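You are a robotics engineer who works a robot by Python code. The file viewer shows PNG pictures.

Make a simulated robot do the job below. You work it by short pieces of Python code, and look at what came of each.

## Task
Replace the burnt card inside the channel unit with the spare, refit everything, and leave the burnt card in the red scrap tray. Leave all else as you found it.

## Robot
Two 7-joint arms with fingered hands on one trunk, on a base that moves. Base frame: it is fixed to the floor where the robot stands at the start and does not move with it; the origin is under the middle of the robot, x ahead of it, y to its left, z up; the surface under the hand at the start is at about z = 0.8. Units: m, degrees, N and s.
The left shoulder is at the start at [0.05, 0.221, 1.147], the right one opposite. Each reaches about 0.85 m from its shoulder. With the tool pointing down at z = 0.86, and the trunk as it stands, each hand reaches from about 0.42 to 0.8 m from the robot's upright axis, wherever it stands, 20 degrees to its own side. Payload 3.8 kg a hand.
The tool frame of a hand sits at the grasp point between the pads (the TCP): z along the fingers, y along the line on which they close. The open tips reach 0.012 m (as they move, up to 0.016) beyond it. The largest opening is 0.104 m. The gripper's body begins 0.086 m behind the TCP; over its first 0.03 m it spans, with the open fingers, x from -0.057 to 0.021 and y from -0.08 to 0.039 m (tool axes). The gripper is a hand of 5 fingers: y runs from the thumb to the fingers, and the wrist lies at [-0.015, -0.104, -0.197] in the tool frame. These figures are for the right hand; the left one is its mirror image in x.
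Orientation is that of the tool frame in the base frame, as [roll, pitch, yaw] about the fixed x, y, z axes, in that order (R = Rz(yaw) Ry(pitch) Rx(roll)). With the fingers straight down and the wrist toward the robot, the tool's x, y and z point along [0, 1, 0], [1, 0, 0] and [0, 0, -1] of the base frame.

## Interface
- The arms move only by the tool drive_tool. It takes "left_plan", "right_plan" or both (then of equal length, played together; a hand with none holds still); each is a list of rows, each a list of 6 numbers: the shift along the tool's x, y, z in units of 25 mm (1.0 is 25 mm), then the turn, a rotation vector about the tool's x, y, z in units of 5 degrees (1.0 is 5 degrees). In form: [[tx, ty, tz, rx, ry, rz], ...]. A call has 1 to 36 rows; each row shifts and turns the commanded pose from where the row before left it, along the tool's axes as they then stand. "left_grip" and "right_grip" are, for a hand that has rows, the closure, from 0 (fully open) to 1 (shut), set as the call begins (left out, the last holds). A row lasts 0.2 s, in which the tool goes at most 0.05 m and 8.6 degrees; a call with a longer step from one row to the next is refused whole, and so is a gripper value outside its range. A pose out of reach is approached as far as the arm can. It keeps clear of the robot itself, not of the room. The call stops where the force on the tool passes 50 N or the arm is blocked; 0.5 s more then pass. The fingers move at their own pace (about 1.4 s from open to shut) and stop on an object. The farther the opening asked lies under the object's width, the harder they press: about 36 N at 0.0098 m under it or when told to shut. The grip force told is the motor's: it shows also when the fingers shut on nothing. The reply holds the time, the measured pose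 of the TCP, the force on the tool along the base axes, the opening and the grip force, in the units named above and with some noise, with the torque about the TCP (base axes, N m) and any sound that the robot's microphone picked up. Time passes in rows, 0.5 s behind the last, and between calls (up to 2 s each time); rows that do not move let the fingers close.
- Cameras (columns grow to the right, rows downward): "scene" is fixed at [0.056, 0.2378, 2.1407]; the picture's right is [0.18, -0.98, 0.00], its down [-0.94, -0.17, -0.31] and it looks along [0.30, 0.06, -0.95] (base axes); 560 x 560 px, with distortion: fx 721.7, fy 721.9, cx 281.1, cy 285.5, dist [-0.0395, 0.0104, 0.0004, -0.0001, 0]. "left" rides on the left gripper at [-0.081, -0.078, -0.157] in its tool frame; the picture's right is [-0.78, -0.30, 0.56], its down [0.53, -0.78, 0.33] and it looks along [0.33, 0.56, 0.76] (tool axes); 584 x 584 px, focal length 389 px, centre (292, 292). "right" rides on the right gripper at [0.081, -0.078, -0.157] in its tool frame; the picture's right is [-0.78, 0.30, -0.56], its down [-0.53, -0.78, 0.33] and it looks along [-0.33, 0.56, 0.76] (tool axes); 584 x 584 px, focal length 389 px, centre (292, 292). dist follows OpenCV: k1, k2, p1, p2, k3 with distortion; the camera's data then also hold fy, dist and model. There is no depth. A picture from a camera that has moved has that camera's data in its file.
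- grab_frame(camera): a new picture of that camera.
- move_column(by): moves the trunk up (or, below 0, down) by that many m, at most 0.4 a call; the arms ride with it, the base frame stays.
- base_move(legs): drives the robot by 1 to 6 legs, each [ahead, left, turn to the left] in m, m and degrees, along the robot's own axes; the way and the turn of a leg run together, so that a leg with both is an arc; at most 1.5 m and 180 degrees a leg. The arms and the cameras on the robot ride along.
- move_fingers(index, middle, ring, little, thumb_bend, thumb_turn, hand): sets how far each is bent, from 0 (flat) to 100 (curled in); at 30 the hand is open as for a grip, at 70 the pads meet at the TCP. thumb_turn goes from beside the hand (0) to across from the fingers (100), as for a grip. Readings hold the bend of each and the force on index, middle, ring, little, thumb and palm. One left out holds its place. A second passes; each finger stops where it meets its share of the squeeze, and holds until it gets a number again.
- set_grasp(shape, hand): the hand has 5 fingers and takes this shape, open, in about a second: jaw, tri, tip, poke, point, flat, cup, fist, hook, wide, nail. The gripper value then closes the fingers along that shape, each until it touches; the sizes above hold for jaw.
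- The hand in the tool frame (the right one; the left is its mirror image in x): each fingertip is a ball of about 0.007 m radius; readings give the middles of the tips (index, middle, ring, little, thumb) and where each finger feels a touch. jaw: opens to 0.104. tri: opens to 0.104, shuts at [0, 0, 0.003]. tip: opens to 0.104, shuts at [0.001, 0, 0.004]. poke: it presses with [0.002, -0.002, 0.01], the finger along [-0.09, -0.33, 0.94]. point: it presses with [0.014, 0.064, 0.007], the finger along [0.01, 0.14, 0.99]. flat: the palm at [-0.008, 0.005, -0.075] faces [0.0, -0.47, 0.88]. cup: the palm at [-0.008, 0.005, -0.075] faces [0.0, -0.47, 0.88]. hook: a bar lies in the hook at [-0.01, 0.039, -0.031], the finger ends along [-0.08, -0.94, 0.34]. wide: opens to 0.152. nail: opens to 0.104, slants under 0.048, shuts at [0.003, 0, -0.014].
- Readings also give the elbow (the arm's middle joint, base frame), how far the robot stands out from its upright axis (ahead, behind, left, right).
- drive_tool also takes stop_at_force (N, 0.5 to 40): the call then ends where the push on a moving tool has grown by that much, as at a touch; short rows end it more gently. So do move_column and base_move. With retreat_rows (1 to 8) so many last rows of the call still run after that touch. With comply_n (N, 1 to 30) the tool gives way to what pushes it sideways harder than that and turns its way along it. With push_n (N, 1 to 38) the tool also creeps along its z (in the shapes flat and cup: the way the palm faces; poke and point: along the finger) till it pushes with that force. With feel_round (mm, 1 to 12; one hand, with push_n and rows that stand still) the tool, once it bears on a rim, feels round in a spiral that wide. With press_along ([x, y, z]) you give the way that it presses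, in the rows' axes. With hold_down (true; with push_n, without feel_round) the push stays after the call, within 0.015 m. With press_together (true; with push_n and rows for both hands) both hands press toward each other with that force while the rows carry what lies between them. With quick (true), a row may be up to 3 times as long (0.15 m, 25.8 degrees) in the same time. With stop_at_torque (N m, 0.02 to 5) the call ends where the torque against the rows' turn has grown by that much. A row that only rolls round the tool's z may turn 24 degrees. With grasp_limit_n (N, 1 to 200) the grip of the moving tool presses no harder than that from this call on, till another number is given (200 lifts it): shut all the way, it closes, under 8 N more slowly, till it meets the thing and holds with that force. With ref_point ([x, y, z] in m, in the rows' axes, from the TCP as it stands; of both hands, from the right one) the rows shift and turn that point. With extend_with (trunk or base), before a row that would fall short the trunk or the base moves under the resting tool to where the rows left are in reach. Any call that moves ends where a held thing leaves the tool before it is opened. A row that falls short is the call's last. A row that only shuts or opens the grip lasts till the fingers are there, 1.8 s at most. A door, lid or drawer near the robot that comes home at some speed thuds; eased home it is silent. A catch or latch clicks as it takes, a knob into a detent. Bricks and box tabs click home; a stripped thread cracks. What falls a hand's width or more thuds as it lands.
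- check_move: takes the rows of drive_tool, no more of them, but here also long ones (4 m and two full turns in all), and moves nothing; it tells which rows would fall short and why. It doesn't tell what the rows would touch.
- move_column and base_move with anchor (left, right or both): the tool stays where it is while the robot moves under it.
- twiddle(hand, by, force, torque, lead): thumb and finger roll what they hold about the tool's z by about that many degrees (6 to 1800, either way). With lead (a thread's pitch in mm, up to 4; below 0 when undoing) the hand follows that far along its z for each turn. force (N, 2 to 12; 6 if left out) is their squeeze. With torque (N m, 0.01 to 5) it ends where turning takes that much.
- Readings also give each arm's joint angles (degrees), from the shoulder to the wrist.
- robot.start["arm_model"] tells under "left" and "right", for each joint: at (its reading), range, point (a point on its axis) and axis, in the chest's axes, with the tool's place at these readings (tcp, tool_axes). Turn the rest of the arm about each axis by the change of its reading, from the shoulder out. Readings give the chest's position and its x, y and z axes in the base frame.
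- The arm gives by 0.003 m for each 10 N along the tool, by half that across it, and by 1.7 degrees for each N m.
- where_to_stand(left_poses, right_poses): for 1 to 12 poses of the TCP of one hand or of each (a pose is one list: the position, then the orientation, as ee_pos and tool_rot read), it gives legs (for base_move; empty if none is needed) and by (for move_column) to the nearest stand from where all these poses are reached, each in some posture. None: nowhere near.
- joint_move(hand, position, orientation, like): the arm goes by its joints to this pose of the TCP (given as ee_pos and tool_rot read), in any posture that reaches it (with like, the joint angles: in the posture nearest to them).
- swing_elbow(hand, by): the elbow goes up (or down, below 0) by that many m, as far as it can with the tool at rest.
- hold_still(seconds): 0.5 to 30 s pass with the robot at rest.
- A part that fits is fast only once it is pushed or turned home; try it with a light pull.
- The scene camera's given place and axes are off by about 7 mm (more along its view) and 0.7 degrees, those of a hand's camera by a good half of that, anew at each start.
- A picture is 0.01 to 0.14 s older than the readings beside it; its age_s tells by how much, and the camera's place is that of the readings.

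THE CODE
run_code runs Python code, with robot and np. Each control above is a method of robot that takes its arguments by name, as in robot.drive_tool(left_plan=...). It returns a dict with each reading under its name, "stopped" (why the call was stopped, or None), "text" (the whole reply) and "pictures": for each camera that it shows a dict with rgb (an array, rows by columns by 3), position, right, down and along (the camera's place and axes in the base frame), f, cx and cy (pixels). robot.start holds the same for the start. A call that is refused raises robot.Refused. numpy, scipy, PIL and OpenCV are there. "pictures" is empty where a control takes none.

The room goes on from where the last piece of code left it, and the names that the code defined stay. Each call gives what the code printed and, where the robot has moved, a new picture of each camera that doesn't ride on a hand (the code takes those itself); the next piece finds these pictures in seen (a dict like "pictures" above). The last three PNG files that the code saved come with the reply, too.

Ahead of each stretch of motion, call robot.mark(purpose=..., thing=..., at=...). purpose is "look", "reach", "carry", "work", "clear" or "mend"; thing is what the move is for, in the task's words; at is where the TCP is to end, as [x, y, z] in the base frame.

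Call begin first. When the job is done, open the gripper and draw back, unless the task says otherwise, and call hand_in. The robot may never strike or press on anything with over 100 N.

Request:
begin()

```text
The code runs in /workdir/runs/start0.
clock: 0.0
left_ee_pos: [0.3656, 0.3811, 1.0692]
left_tool_rot: [180.0, 0.0, 90.0]
left_contact_force: [-0.4, -0.9, 0.0]
left_ft_torque: [0.02, -0.03, 0.01]
left_finger_gap: 0.1037
left_finger_force: 0.0
left_shape: jaw
left_bend: [30.0, 30.0, 30.0, 30.0, 30.0, 97.0]
left_finger forces: [0.1, 0.0, 0.0, 0.0, 0.0, 0.0]
left_fingertips: [[-0.0057, 0.0578, 0.0028], [0.0105, 0.0594, 0.004], [0.0277, 0.0602, -0.0001], [0.0431, 0.0562, -0.0182], [-0.0007, -0.0587, 0.002]]
left_joint angles: [1.4, 61.3, 47.1, 134.0, 74.9, -103.7, 21.5]
left_elbow: [0.0576, 0.4881, 1.0248]
right_ee_pos: [0.4957, 0.0471, 1.0595]
right_tool_rot: [-180.0, 0.0, 90.0]
right_contact_force: [0.2, 0.6, 0.4]
right_ft_torque: [0.01, 0.03, 0.0]
right_finger_gap: 0.1036
right_finger_force: 0.1
right_shape: jaw
right_bend: [30.0, 30.0, 30.0, 30.0, 30.0, 97.0]
right_finger forces: [0.0, 0.0, 0.0, 0.0, 0.0, 0.0]
right_fingertips: [[0.0065, 0.0575, 0.0027], [-0.0105, 0.0593, 0.0038], [-0.0281, 0.0591, -0.0002], [-0.0426, 0.0572, -0.0189], [-0.0004, -0.059, 0.0015]]
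right_joint angles: [92.9, 14.7, -66.6, 101.9, -129.1, 105.6, -107.0]
right_elbow: [0.339, -0.2678, 1.1352]
trunk travel left (down, up): [-0.225, 0.231]
robot x, y, heading: [-0.0006, -0.0003, 0.2]
stands out: [0.571, 0.317, 0.561, 0.333]
chest position: [0.0113, -0.0004, 1.152]
chest axes: [[0.99, 0.0, -0.141], [0.0, 1.0, -0.0001], [0.141, 0.0001, 0.99]]
at 0 s; pictures: scene
```

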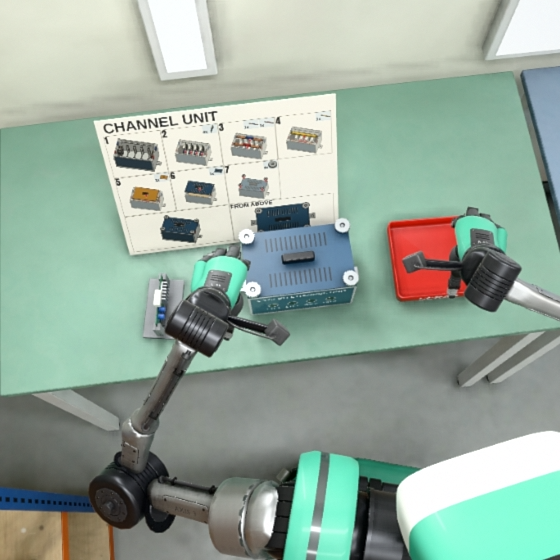

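```python
from PIL import Image
import cv2
print(robot.start.keys())
print(robot.start['arm_model'])
def save(p,name,scale=1):
    im=Image.fromarray(p['rgb'])
    if scale!=1: im=im.resize((int(im.width*scale),int(im.height*scale)),Image.LANCZOS)
    im.save(name)
P={}
for c in ['scene','left','right']:
    r=robot.grab_frame(camera=c)
    P[c]=r['pictures'][c]
    print({k:v for k,v in P[c].items() if k!='rgb'})
im=Image.fromarray(P['scene']['rgb']).crop((80,80,380,340)).resize((1500,1300),Image.LANCZOS); im.save('s.png')
save(P['left'],'l.png',2);save(P['right'],'r.png',2)
```

```text
dict_keys(['stopped', 'text', 'clock', 'left_ee_pos', 'left_tool_rot', 'left_contact_force', 'left_ft_torque', 'left_finger_gap', 'left_finger_force', 'left_shape', 'left_bend', 'left_finger forces', 'left_fingertips', 'left_joint angles', 'left_elbow', 'right_ee_pos', 'right_tool_rot', 'right_contact_force', 'right_ft_torque', 'right_finger_gap', 'right_finger_force', 'right_shape', 'right_bend', 'right_finger forces', 'right_fingertips', 'right_joint angles', 'right_elbow', 'trunk travel left (down, up)', 'robot x, y, heading', 'stands out', 'chest position', 'chest axes', 'pictures', 'arm_model'])
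{'left': {'at': [1.41, 61.31, 47.08, 133.96, 74.89, -103.68, 21.46], 'range': [[-66.0, 170.0], [-23.0, 147.0], [-147.0, 147.0], [2.0, 144.0], [-164.0, 164.0], [-115.0, 115.0], [-172.0, 172.0]], 'point': [[0.0397, 0.1519, 0.0002], [0.0397, 0.221, 0.0003], [0.0408, 0.2978, -0.0418], [0.0628, 0.4875, -0.1204], [0.1261, 0.4761, -0.0323], [0.231, 0.3967, 0.1478], [0.27, 0.3967, 0.109]], 'axis': [[0.0, -1.0, -0.0001], [0.9997, 0.0, 0.0248], [-0.0119, -0.8773, 0.4799], [0.7469, -0.3269, -0.579], [-0.4703, 0.3559, -0.8076], [-0.2592, -0.9304, -0.2591], [-0.7084, 0.0008, 0.7058]], 'slides': [False, False, False, False, False, False, False], 'tcp': [0.3622, 0.3816, -0.0327], 'tool_axes': [[0.001, 1.0, -0.0001], [0.99, -0.001, 0.141], [0.141, -0.0002, -0.99]]}, 'right': {'at': [92.9, 14.71, -66.62, 101.87, -129.06, 105.56, -107.04], 'range': [[-66.0, 170.0], [-23.0, 147.0], [-147.0, 147.0], [2.0, 144.0], [-164.0, 164.0], [-115.0, 115.0], [-172.0, 172.0]], 'point': [[0.0397, -0.1522, 0.0002], [0.0397, -0.2212, 0.0002], [0.1243, -0.2435, 0.0045], [0.3281, -0.2691, 0.0266], [0.3583, -0.1744, 0.0714], [0.3604, 0.031, 0.1583], [0.3993, 0.031, 0.1194]], 'axis': [[0.0, -1.0, -0.0001], [0.0508, 0.0001, -0.9987], [0.966, -0.2539, 0.0491], [-0.1473, -0.3839, 0.9115], [0.0093, 0.921, 0.3894], [-0.6751, 0.2931, -0.677], [0.7081, 0.0002, -0.7061]], 'slides': [False, False, False, False, False, False, False], 'tcp': [0.4915, 0.0461, -0.0223], 'tool_axes': [[-0.0002, 1.0, 0.0002], [0.9901, 0.0001, 0.1406], [0.1406, 0.0002, -0.9901]]}}
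{'position': array([0.056 , 0.2378, 2.1407]), 'right': array([ 0.1808, -0.9835,  0.    ]), 'down': array([-0.9363, -0.1722, -0.306 ]), 'along': array([ 0.3009,  0.0553, -0.952 ]), 'f': 721.7, 'cx': 281.1, 'cy': 285.5, 'fy': 721.9, 'dist': array([-0.0395,  0.0104,  0.0004, -0.0001,  0.    ]), 'model': 'radial', 'age_s': 0.094}
{'position': array([0.288 , 0.3006, 1.2268]), 'right': array([-0.2969, -0.7763, -0.5562]), 'down': array([-0.7771,  0.5349, -0.3317]), 'along': array([ 0.5549,  0.3337, -0.762 ]), 'f': 388.7, 'cx': 292.0, 'cy': 292.0, 'age_s': 0.08}
{'position': array([0.4168, 0.1266, 1.2182]), 'right': array([ 0.2964, -0.7767,  0.5558]), 'down': array([-0.7769, -0.5345, -0.3326]), 'along': array([ 0.5555, -0.3333, -0.7618]), 'f': 388.7, 'cx': 292.0, 'cy': 292.0, 'age_s': 0.068}
at 0 s; pictures: s.png, l.png, r.png
```

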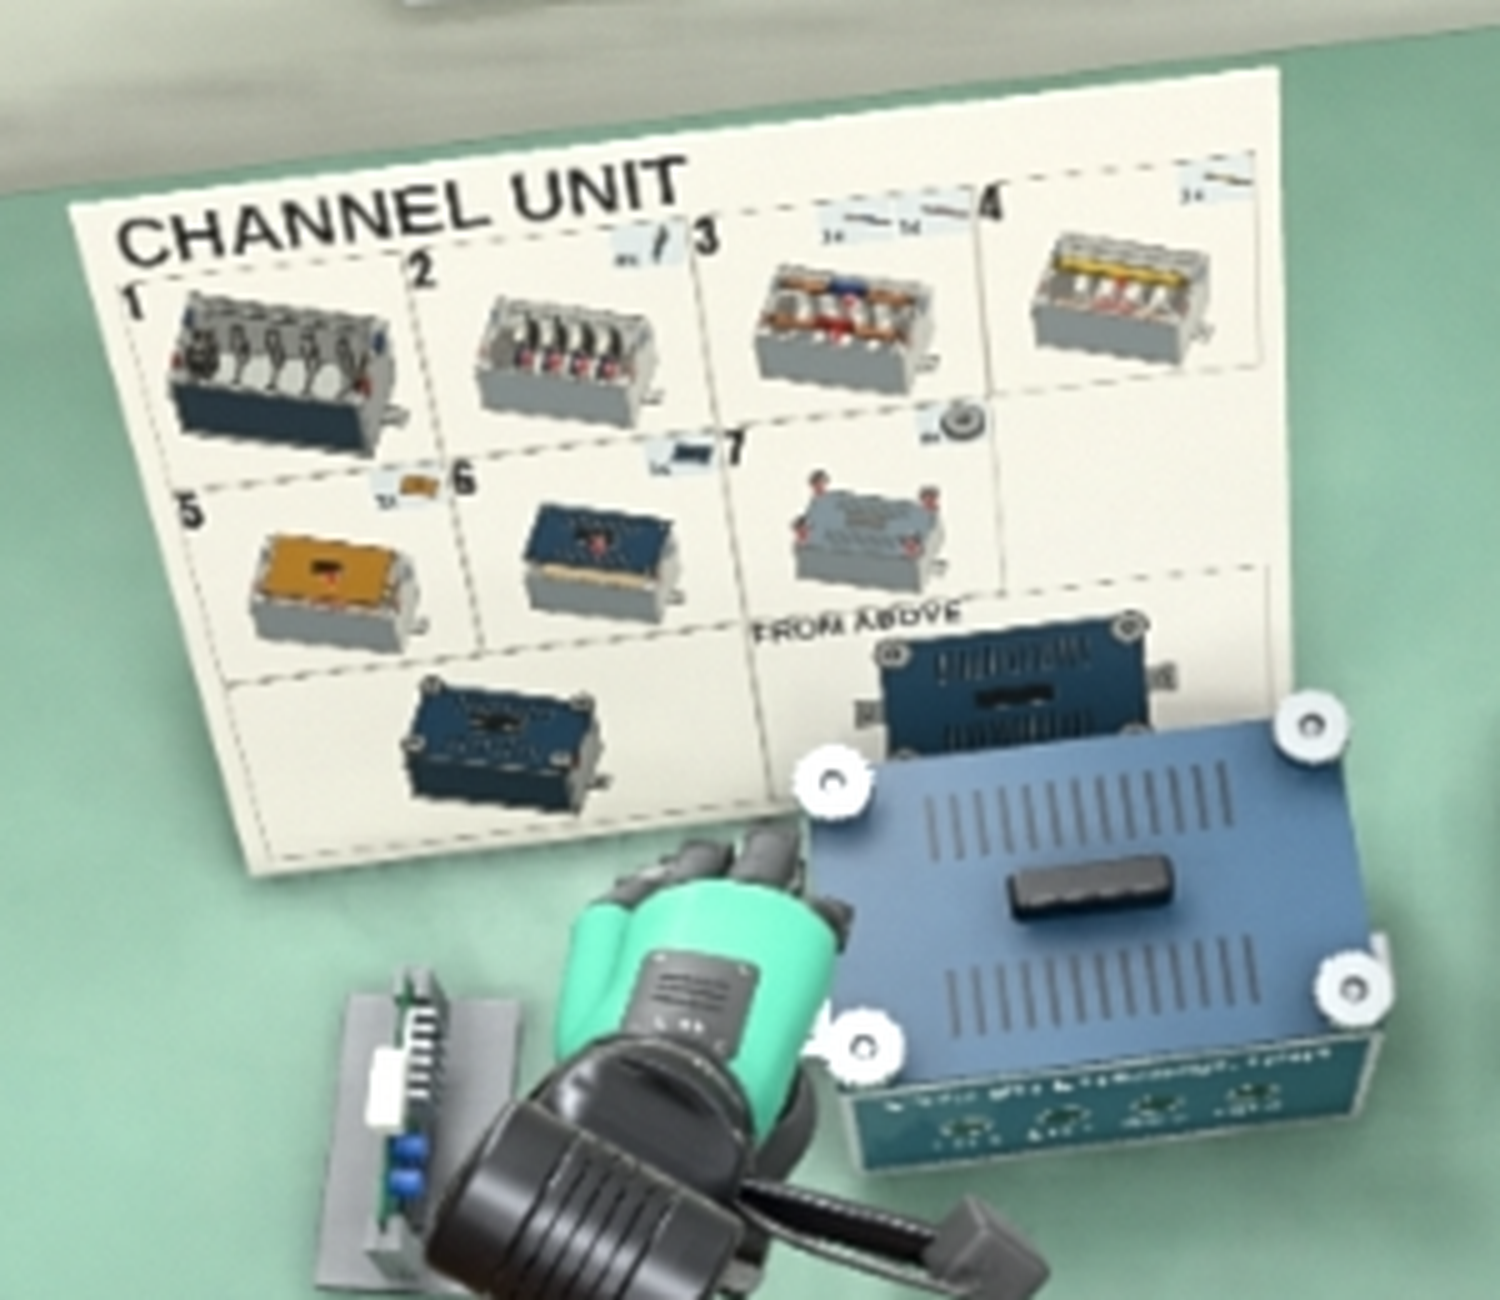

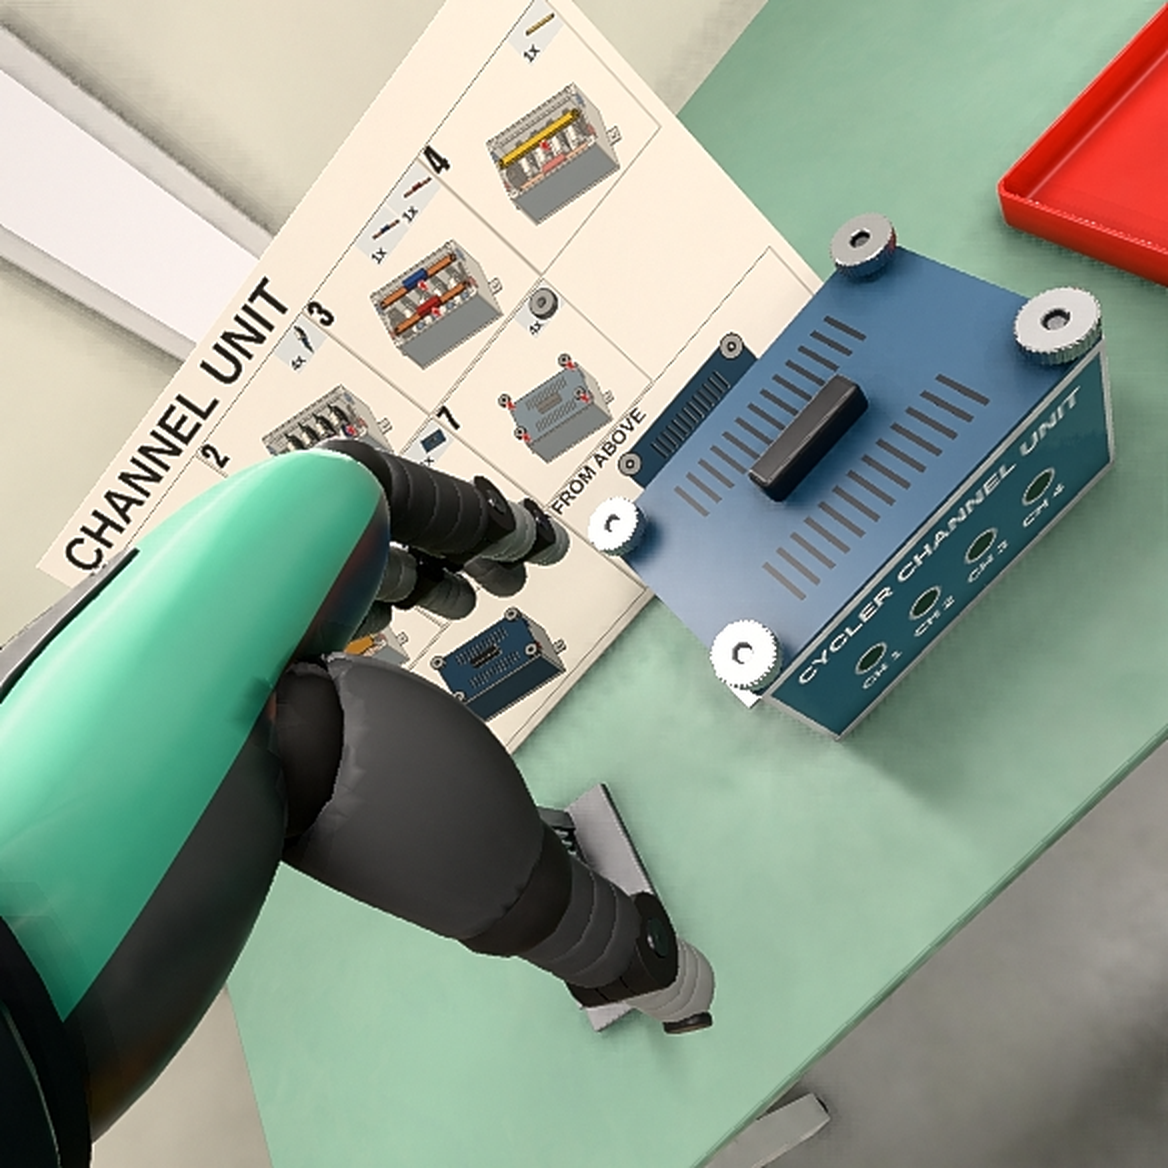

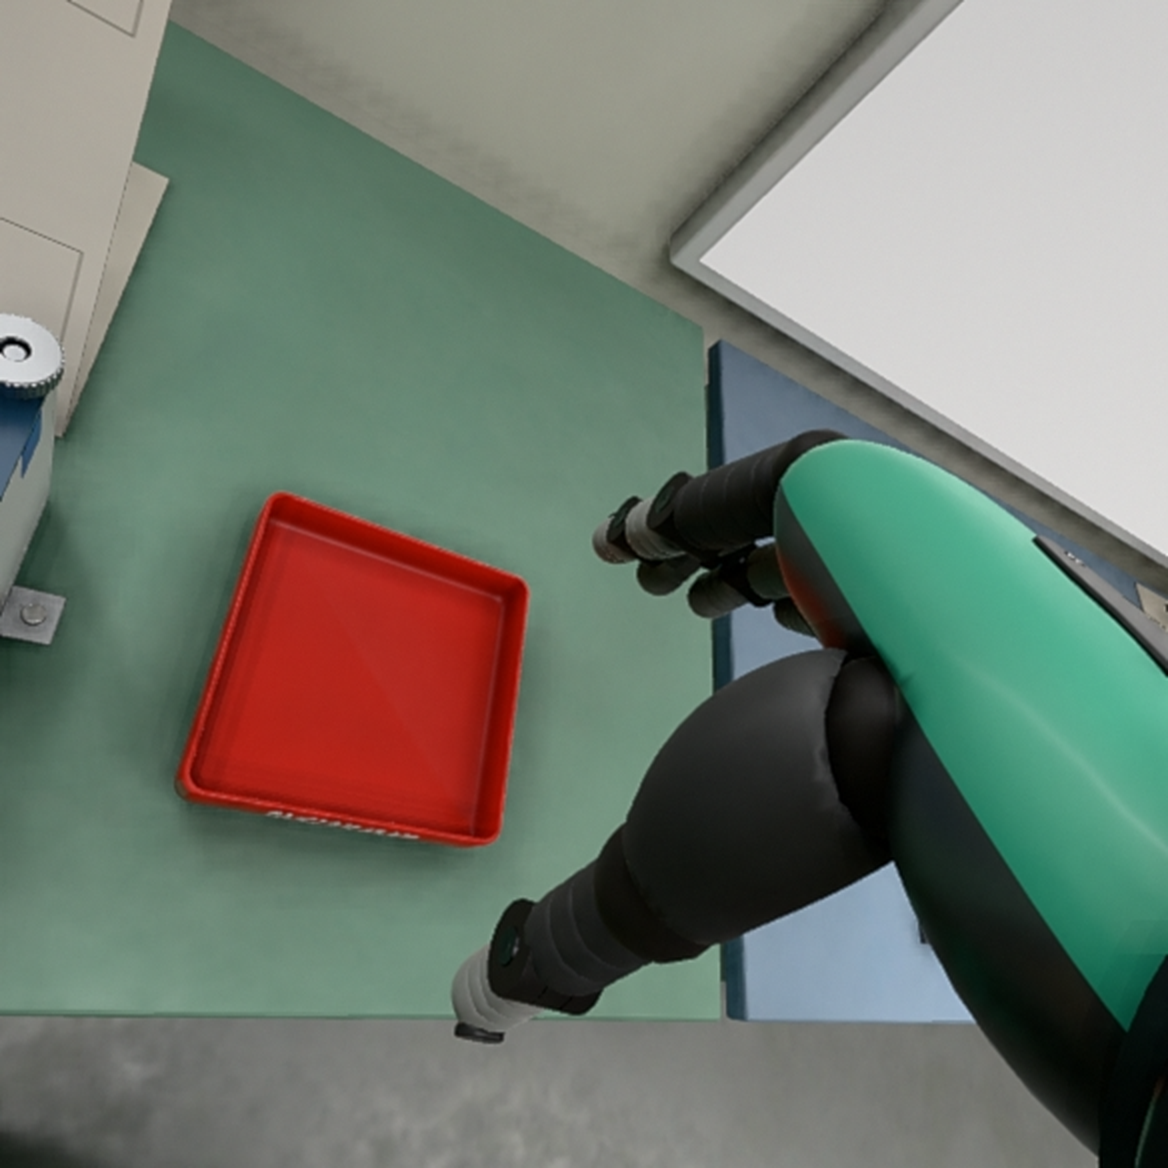

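```python
def avg(c,n=6):
    ps=[robot.grab_frame(camera=c)['pictures'][c] for i in range(n)]
    p=dict(ps[-1]); p['rgb']=np.mean([q['rgb'].astype(float) for q in ps],0).round().astype(np.uint8)
    for k in ['position','right','down','along']:
        p[k]=np.mean([q[k] for q in ps],0)
    return p
def crop(p,box,name,scale=4):
    im=Image.fromarray(p['rgb']).crop(box)
    im=im.resize((int(im.width*scale),int(im.height*scale)),Image.BICUBIC); im.save(name)
for c in ['scene','left','right']: P[c]=avg(c,8)
P0=dict(P)
crop(P['left'],(170,0,340,200),'a.png',7)
crop(P['scene'],(100,110,340,215),'b.png',7)
crop(P['left'],(280,90,570,380),'c.png',4)
```

```text
at 0 s; pictures: a.png, b.png, c.png
```

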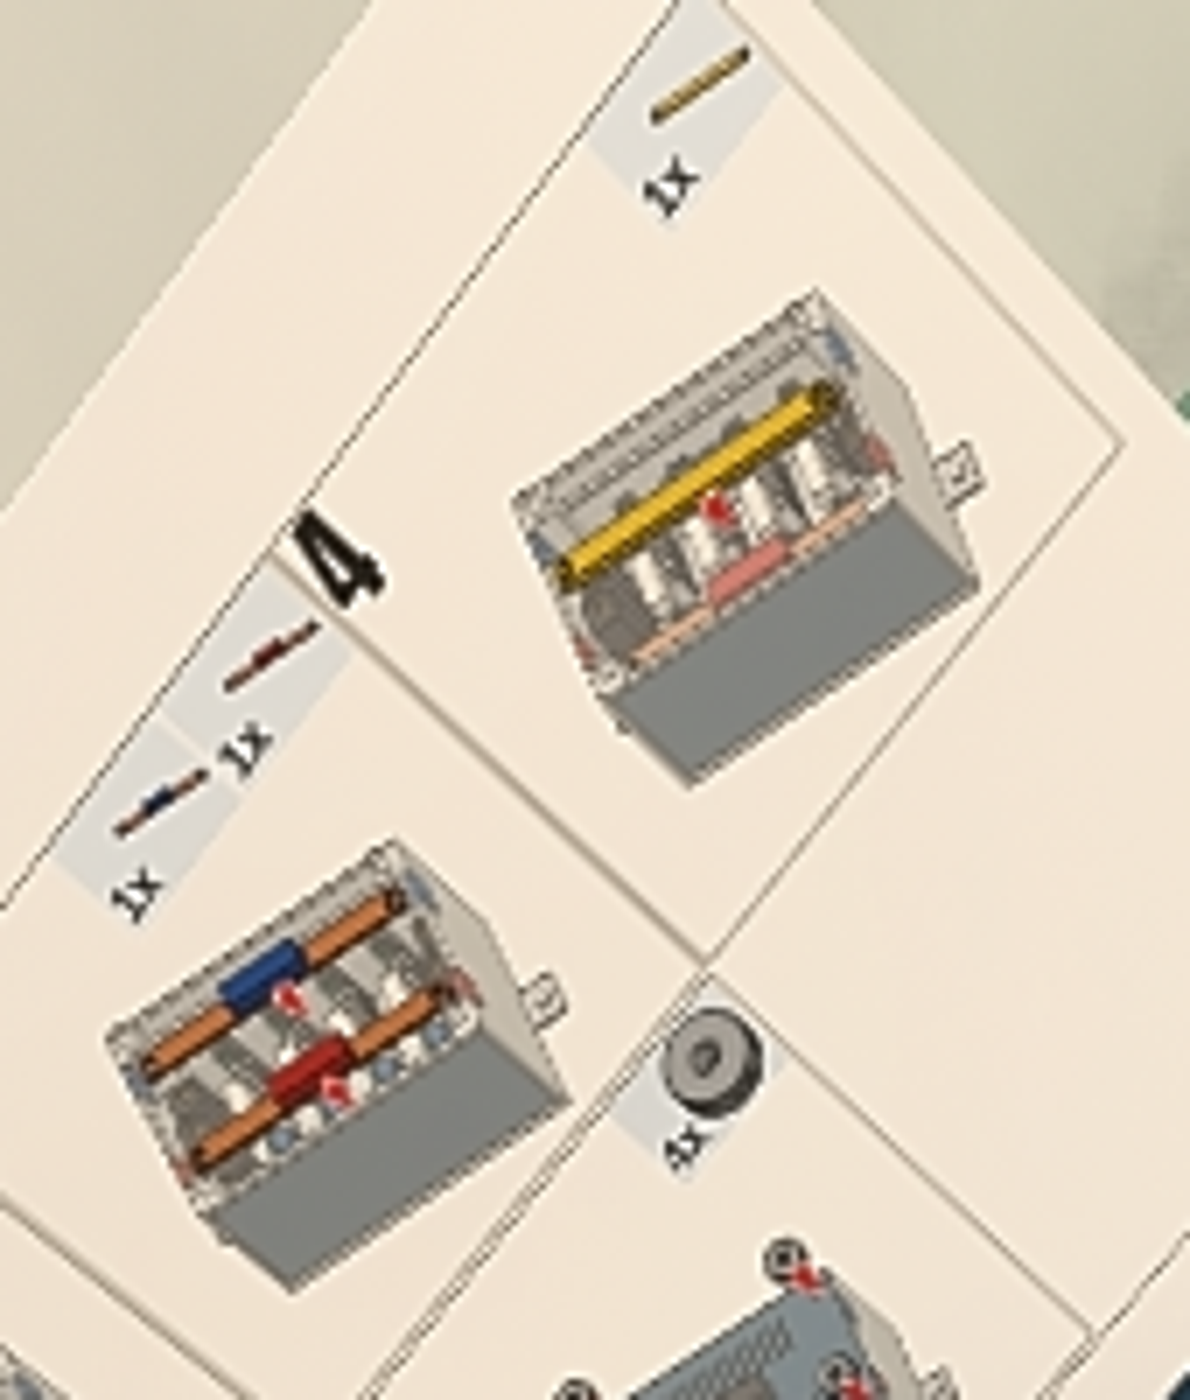

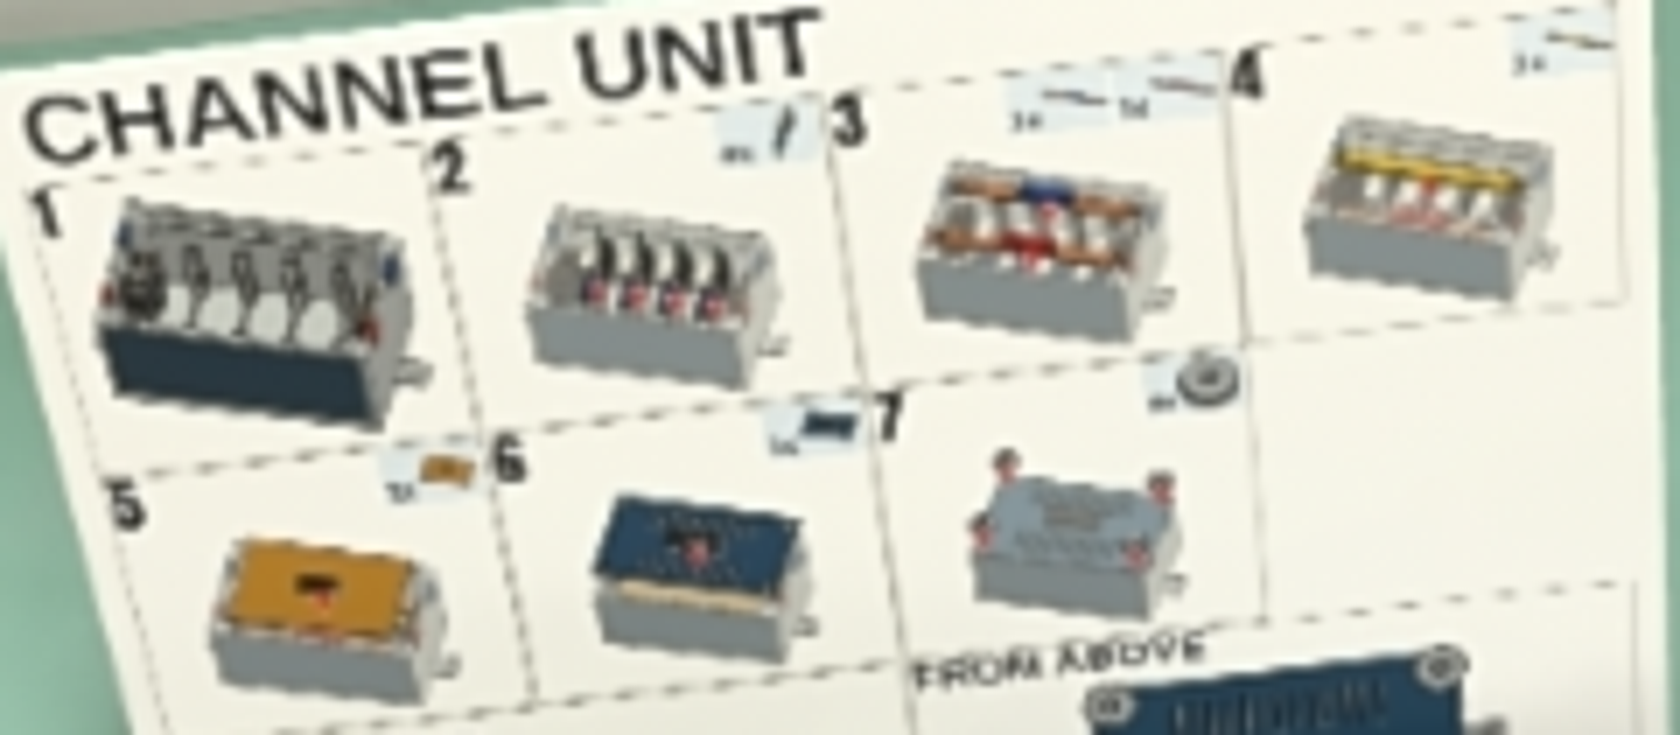

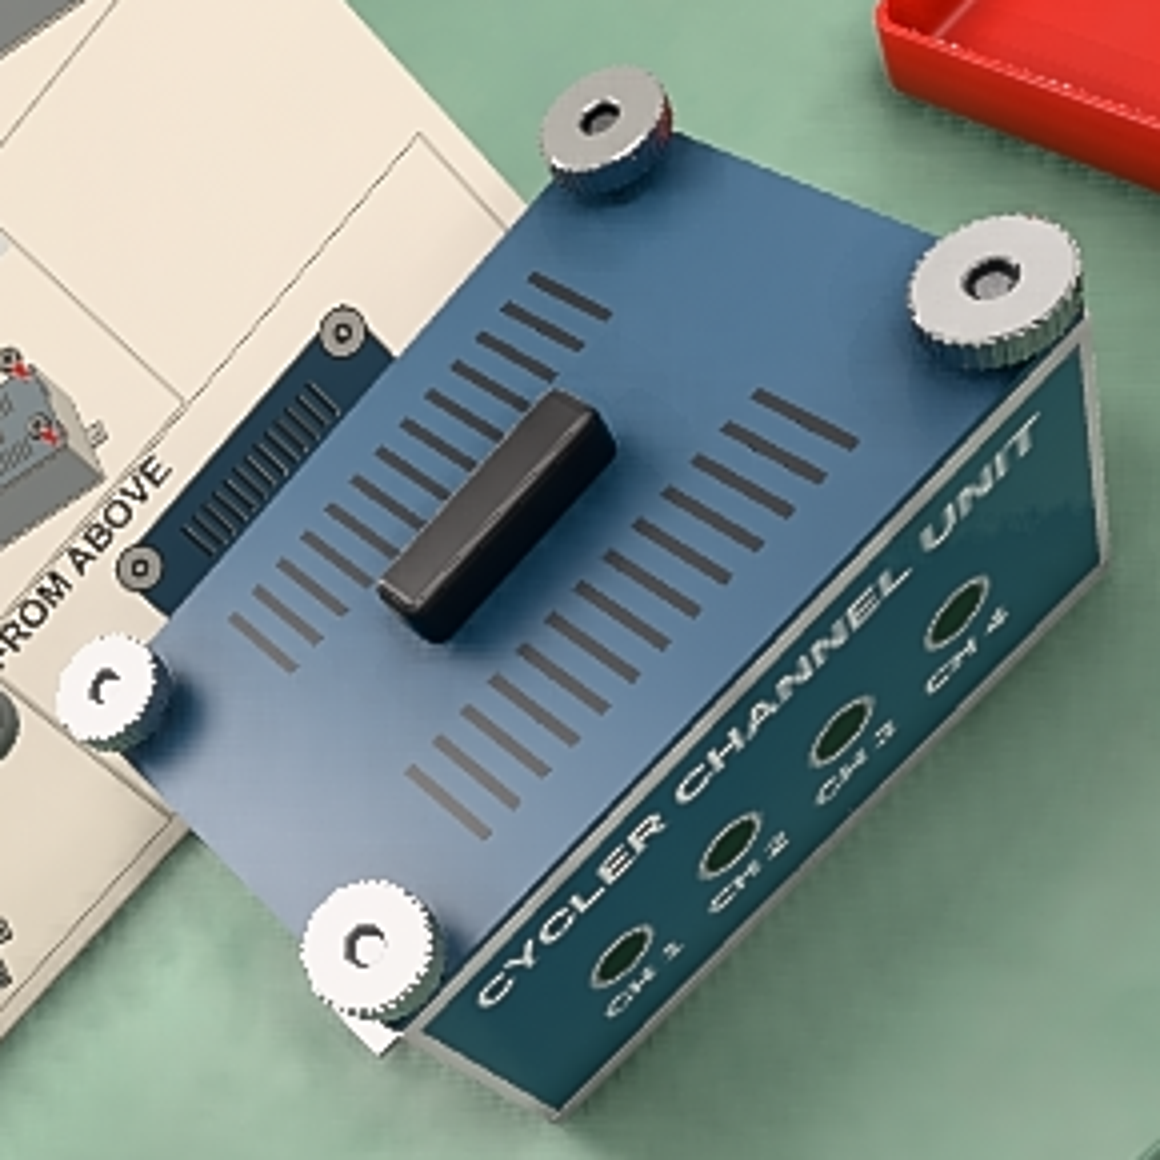

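```python
from scipy.spatial.transform import Rotation as Rot
from scipy.optimize import least_squares
np.set_printoptions(precision=4,suppress=True,linewidth=150)
def camR(p):
    M=np.array([p['right'],p['down'],p['along']]).T
    u,s,vt=np.linalg.svd(M); return u@vt
def proj(p,X):
    X=np.atleast_2d(np.array(X,float)); q=(X-p['position'])@camR(p)
    x=q[:,0]/q[:,2]; y=q[:,1]/q[:,2]
    if 'dist' in p:
        k1,k2,p1,p2,k3=p['dist']; r2=x*x+y*y; g=1+k1*r2+k2*r2**2+k3*r2**3
        x,y=x*g+2*p1*x*y+p2*(r2+2*x*x), y*g+p1*(r2+2*y*y)+2*p2*x*y
    return np.stack([p['f']*x+p['cx'],p.get('fy',p['f'])*y+p['cy']],1)
def ray(p,uv):
    x=(uv[0]-p['cx'])/p['f']; y=(uv[1]-p['cy'])/p.get('fy',p['f'])
    if 'dist' in p:
        K=np.array([[p['f'],0,p['cx']],[0,p['fy'],p['cy']],[0,0,1.]])
        x,y=cv2.undistortPoints(np.array([[uv]],float),K,np.array(p['dist'],float))[0,0]
    d=camR(p)@np.array([x,y,1.]); return d/np.linalg.norm(d)
def onz(p,uv,z):
    d=ray(p,uv); return p['position']+d*(z-p['position'][2])/d[2]
def tri(obs):
    A=np.zeros((3,3));b=np.zeros(3)
    for p,uv in obs:
        d=ray(p,uv);M=np.eye(3)-np.outer(d,d);A+=M;b+=M@p['position']
    X=np.linalg.solve(A,b)
    return X,[ (proj(p,X)[0]-uv).round(1) for p,uv in obs]
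S,L,Rr=P0['scene'],P0['left'],P0['right']
nuts={'BR':[(L,(430,119.5)),(S,(342.2,225)),(Rr,(7.5,174.5))],'FR':[(L,(528.25,159.5)),(S,(350.8,277.8))],'BL':[(L,(306.5,261.5)),(S,(246.6,236.2))],'FL':[(L,(371.5,326.5)),(S,(252.6,289.4))]}
for k,o in nuts.items(): print(k,*tri(o))
print(tri([nuts['BR'][0],nuts['BR'][2]]))
print('bottom FL',tri([(L,(280+557/4,90+1120/4)),(S,(80+860/5,80+1175/5))]))
print('bottom FR',tri([(L,(280+1108/4,90+570/4)),(S,(80+1362/5,80+1115/5))]))
crop(S,(225,195,375,335),'a.png',8)
crop(S,(120,250,220,360),'b.png',10)
crop(S,(0,0,560,560),'c.png',2.5)
```

```text
BR [0.5693 0.2293 0.9372] [array([ 8.4, -4.4]), array([-5., -1.]), array([4.2, 0.2])]
FR [0.4867 0.1937 0.9113] [array([9.9, 0.5]), array([-2.3, -3.2])]
BL [0.5046 0.3879 0.9599] [array([ 3.5, -6. ]), array([-3.4,  1.1])]
FL [0.3979 0.3528 1.0002] [array([ 2.3, -7.1]), array([-2.5,  1.5])]
(array([0.5728, 0.2346, 0.9324]), [array([2.7, 1.1]), array([-0.2, -3.9])])
bottom FL (array([0.3568, 0.3421, 1.0004]), [array([-0.4, -2.1]), array([-0.4,  0.6])])
bottom FR (array([0.4948, 0.1732, 0.736 ]), [array([5.4, 2. ]), array([-1. , -2.7])])
at 0 s; pictures: a.png, b.png, c.png
```

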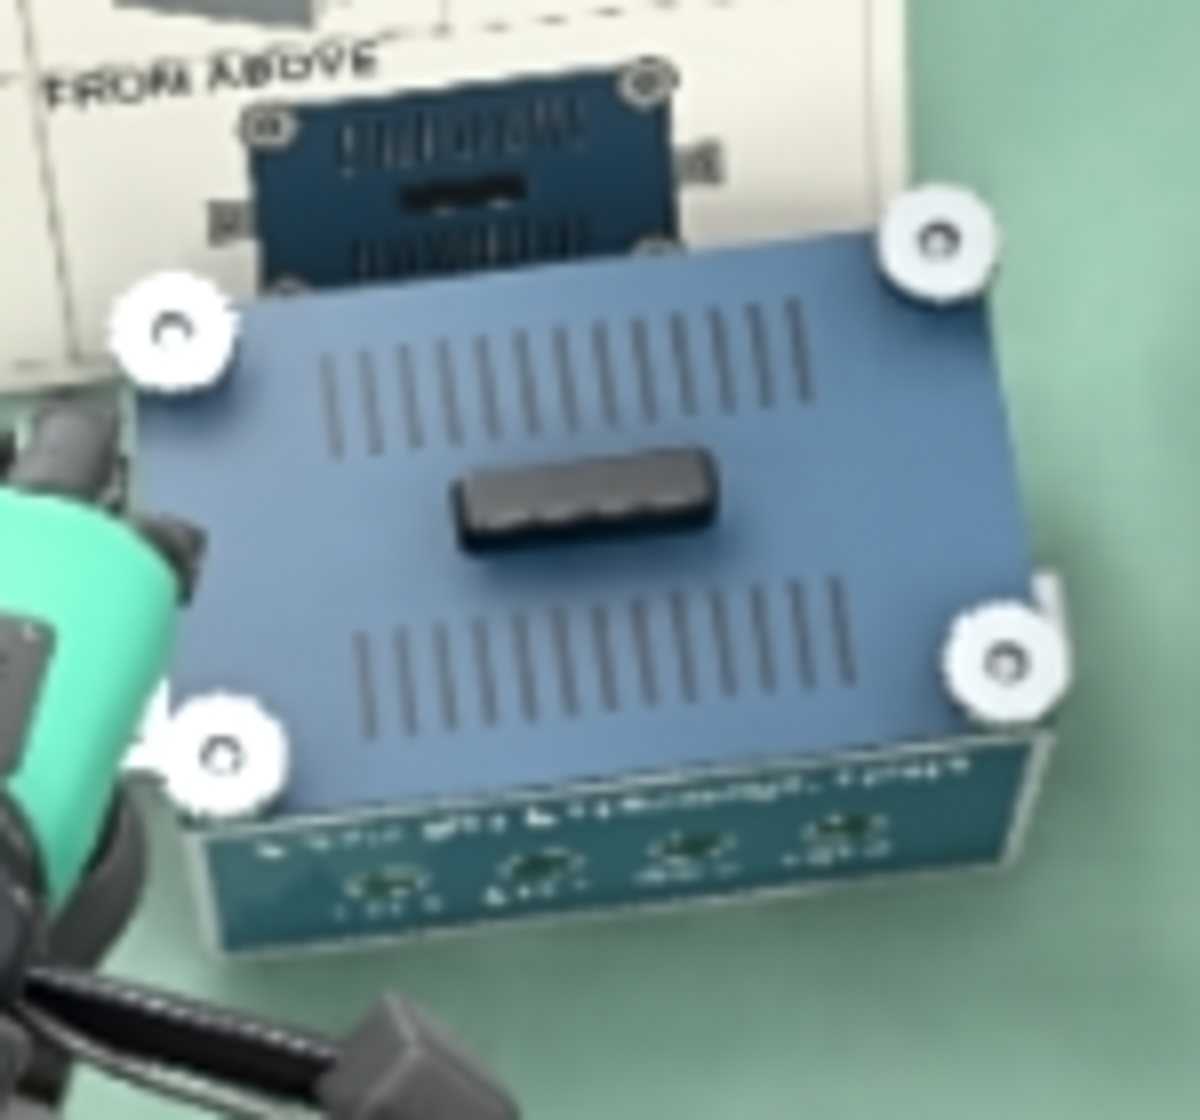

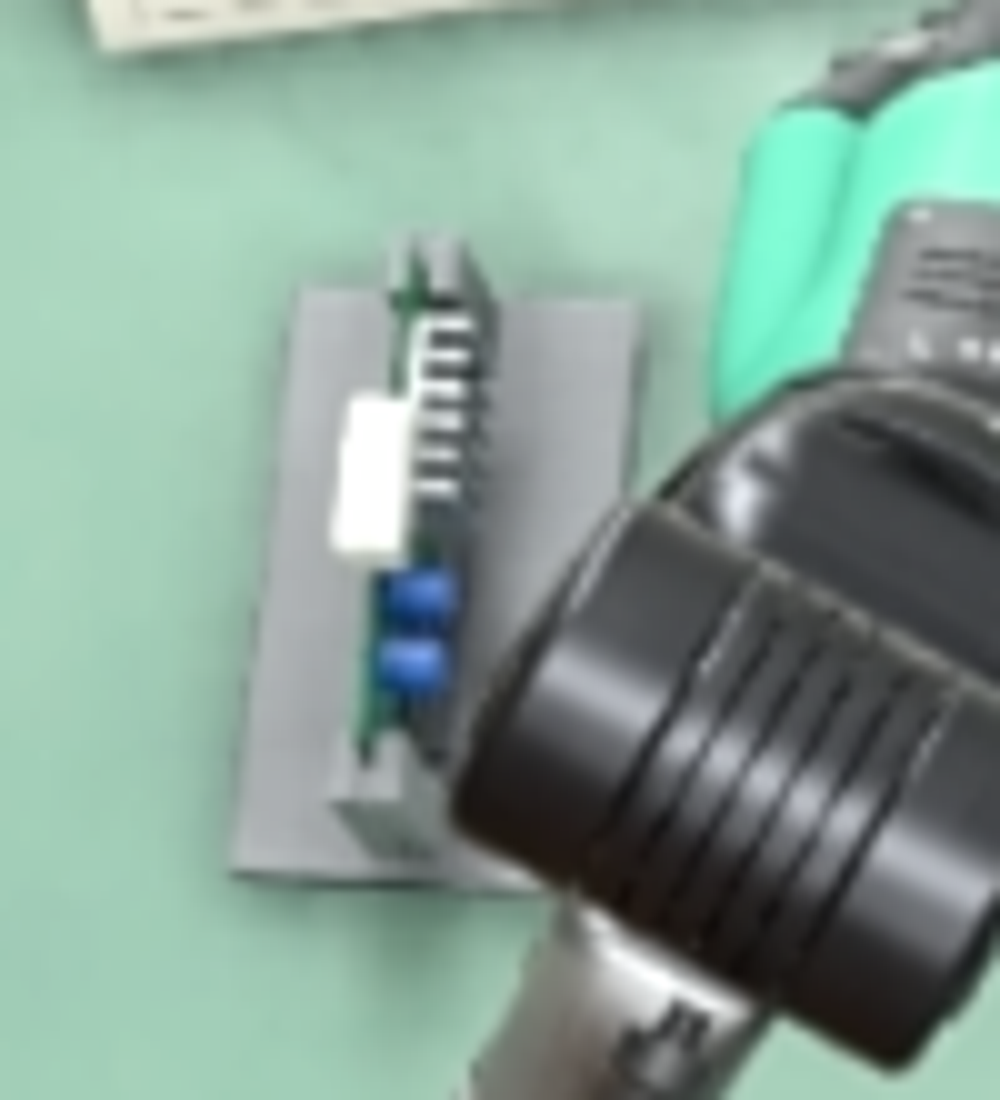

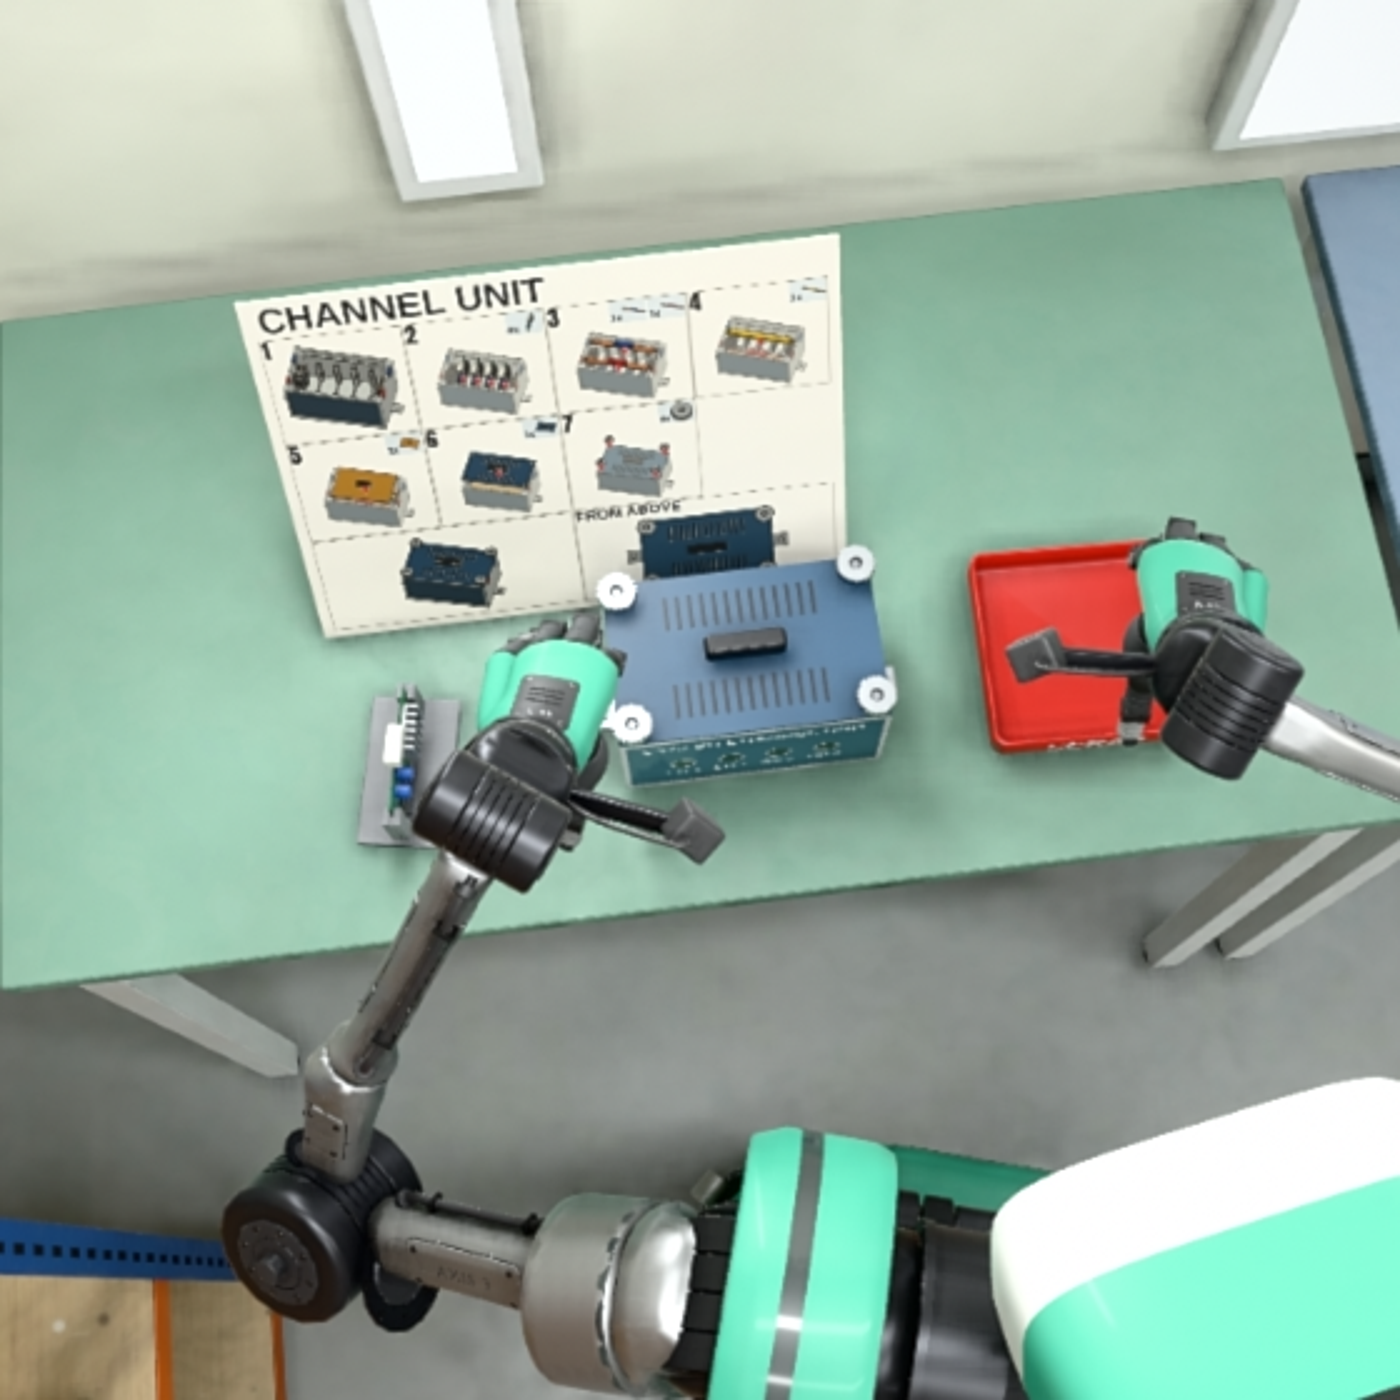

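```python
from PIL import ImageDraw
def zoom(p,box,scale,pts=None,step=10,gamma=1.0,lines=None):
    a=p['rgb']
    if gamma!=1: a=(255*(a/255.)**gamma).astype(np.uint8)
    box=[int(round(b)) for b in box]
    im=Image.fromarray(a).crop(box)
    im=im.resize((int(im.width*scale),int(im.height*scale)),Image.BICUBIC)
    d=ImageDraw.Draw(im)
    if step:
        for x in range((box[0]//step+1)*step,box[2],step):
            X=(x-box[0])*scale; d.line([(X,0),(X,8)],fill=(255,255,0)); d.text((X+2,8),str(x),fill=(255,0,255))
        for y in range((box[1]//step+1)*step,box[3],step):
            Y=(y-box[1])*scale; d.line([(0,Y),(8,Y)],fill=(255,255,0)); d.text((10,Y-5),str(y),fill=(255,0,255))
    if pts is not None:
        for u,v in pts:
            X=(u-box[0])*scale;Y=(v-box[1])*scale
            d.line([(X-5,Y),(X+5,Y)],fill=(255,0,0));d.line([(X,Y-5),(X,Y+5)],fill=(255,0,0))
    if lines is not None:
        for ln in lines:
            d.line([((u-box[0])*scale,(v-box[1])*scale) for u,v in ln],fill=(255,0,255))
    return im
def tile(ims,name,cols=None):
    cols=cols or len(ims); rows=(len(ims)+cols-1)//cols
    w=max(i.width for i in ims);h=max(i.height for i in ims)
    o=Image.new('RGB',(w*cols,h*rows))
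    for k,i in enumerate(ims): o.paste(i,((k%cols)*w,(k//cols)*h))
    o.save(name)
def RM(rpy): return Rot.from_euler('xyz',rpy,degrees=True).as_matrix()
r=robot.grab_frame(camera='left'); print(r.keys())
st=robot.start
def tipsw(st,h): return np.array(st[h+'_ee_pos'])+np.array(st[h+'_fingertips'])@RM(st[h+'_tool_rot']).T
def circ(p,X,r=0.007):
    d=X-p['position']; d/=np.linalg.norm(d); a=np.cross(d,[0,0.3,1]);a/=np.linalg.norm(a);b=np.cross(d,a)
    return proj(p,[X+r*(a*np.cos(t)+b*np.sin(t)) for t in np.linspace(0,2*np.pi,40)])
tl,tr=tipsw(st,'left'),tipsw(st,'right')
tile([zoom(L,(200,230,300,330),7,proj(L,tl),gamma=.6,lines=[circ(L,x) for x in tl]),zoom(L,(280,430,380,530),7,proj(L,tl),gamma=.6,lines=[circ(L,x) for x in tl]),
      zoom(Rr,(284,230,384,330),7,proj(Rr,tr),gamma=.6,lines=[circ(Rr,x) for x in tr]),zoom(Rr,(204,430,304,530),7,proj(Rr,tr),gamma=.6,lines=[circ(Rr,x) for x in tr])],'a.png',2)
zoom(S,(370,190,530,320),8,proj(S,list(tr)+[Rr['position']]),gamma=.7).save('b.png')
zoom(S,(160,230,300,360),8,proj(S,list(tl)+[L['position']]),gamma=.7).save('c.png')
```

```text
dict_keys(['stopped', 'text', 'taken', 'pictures'])
at 0 s; pictures: a.png, b.png, c.png
```

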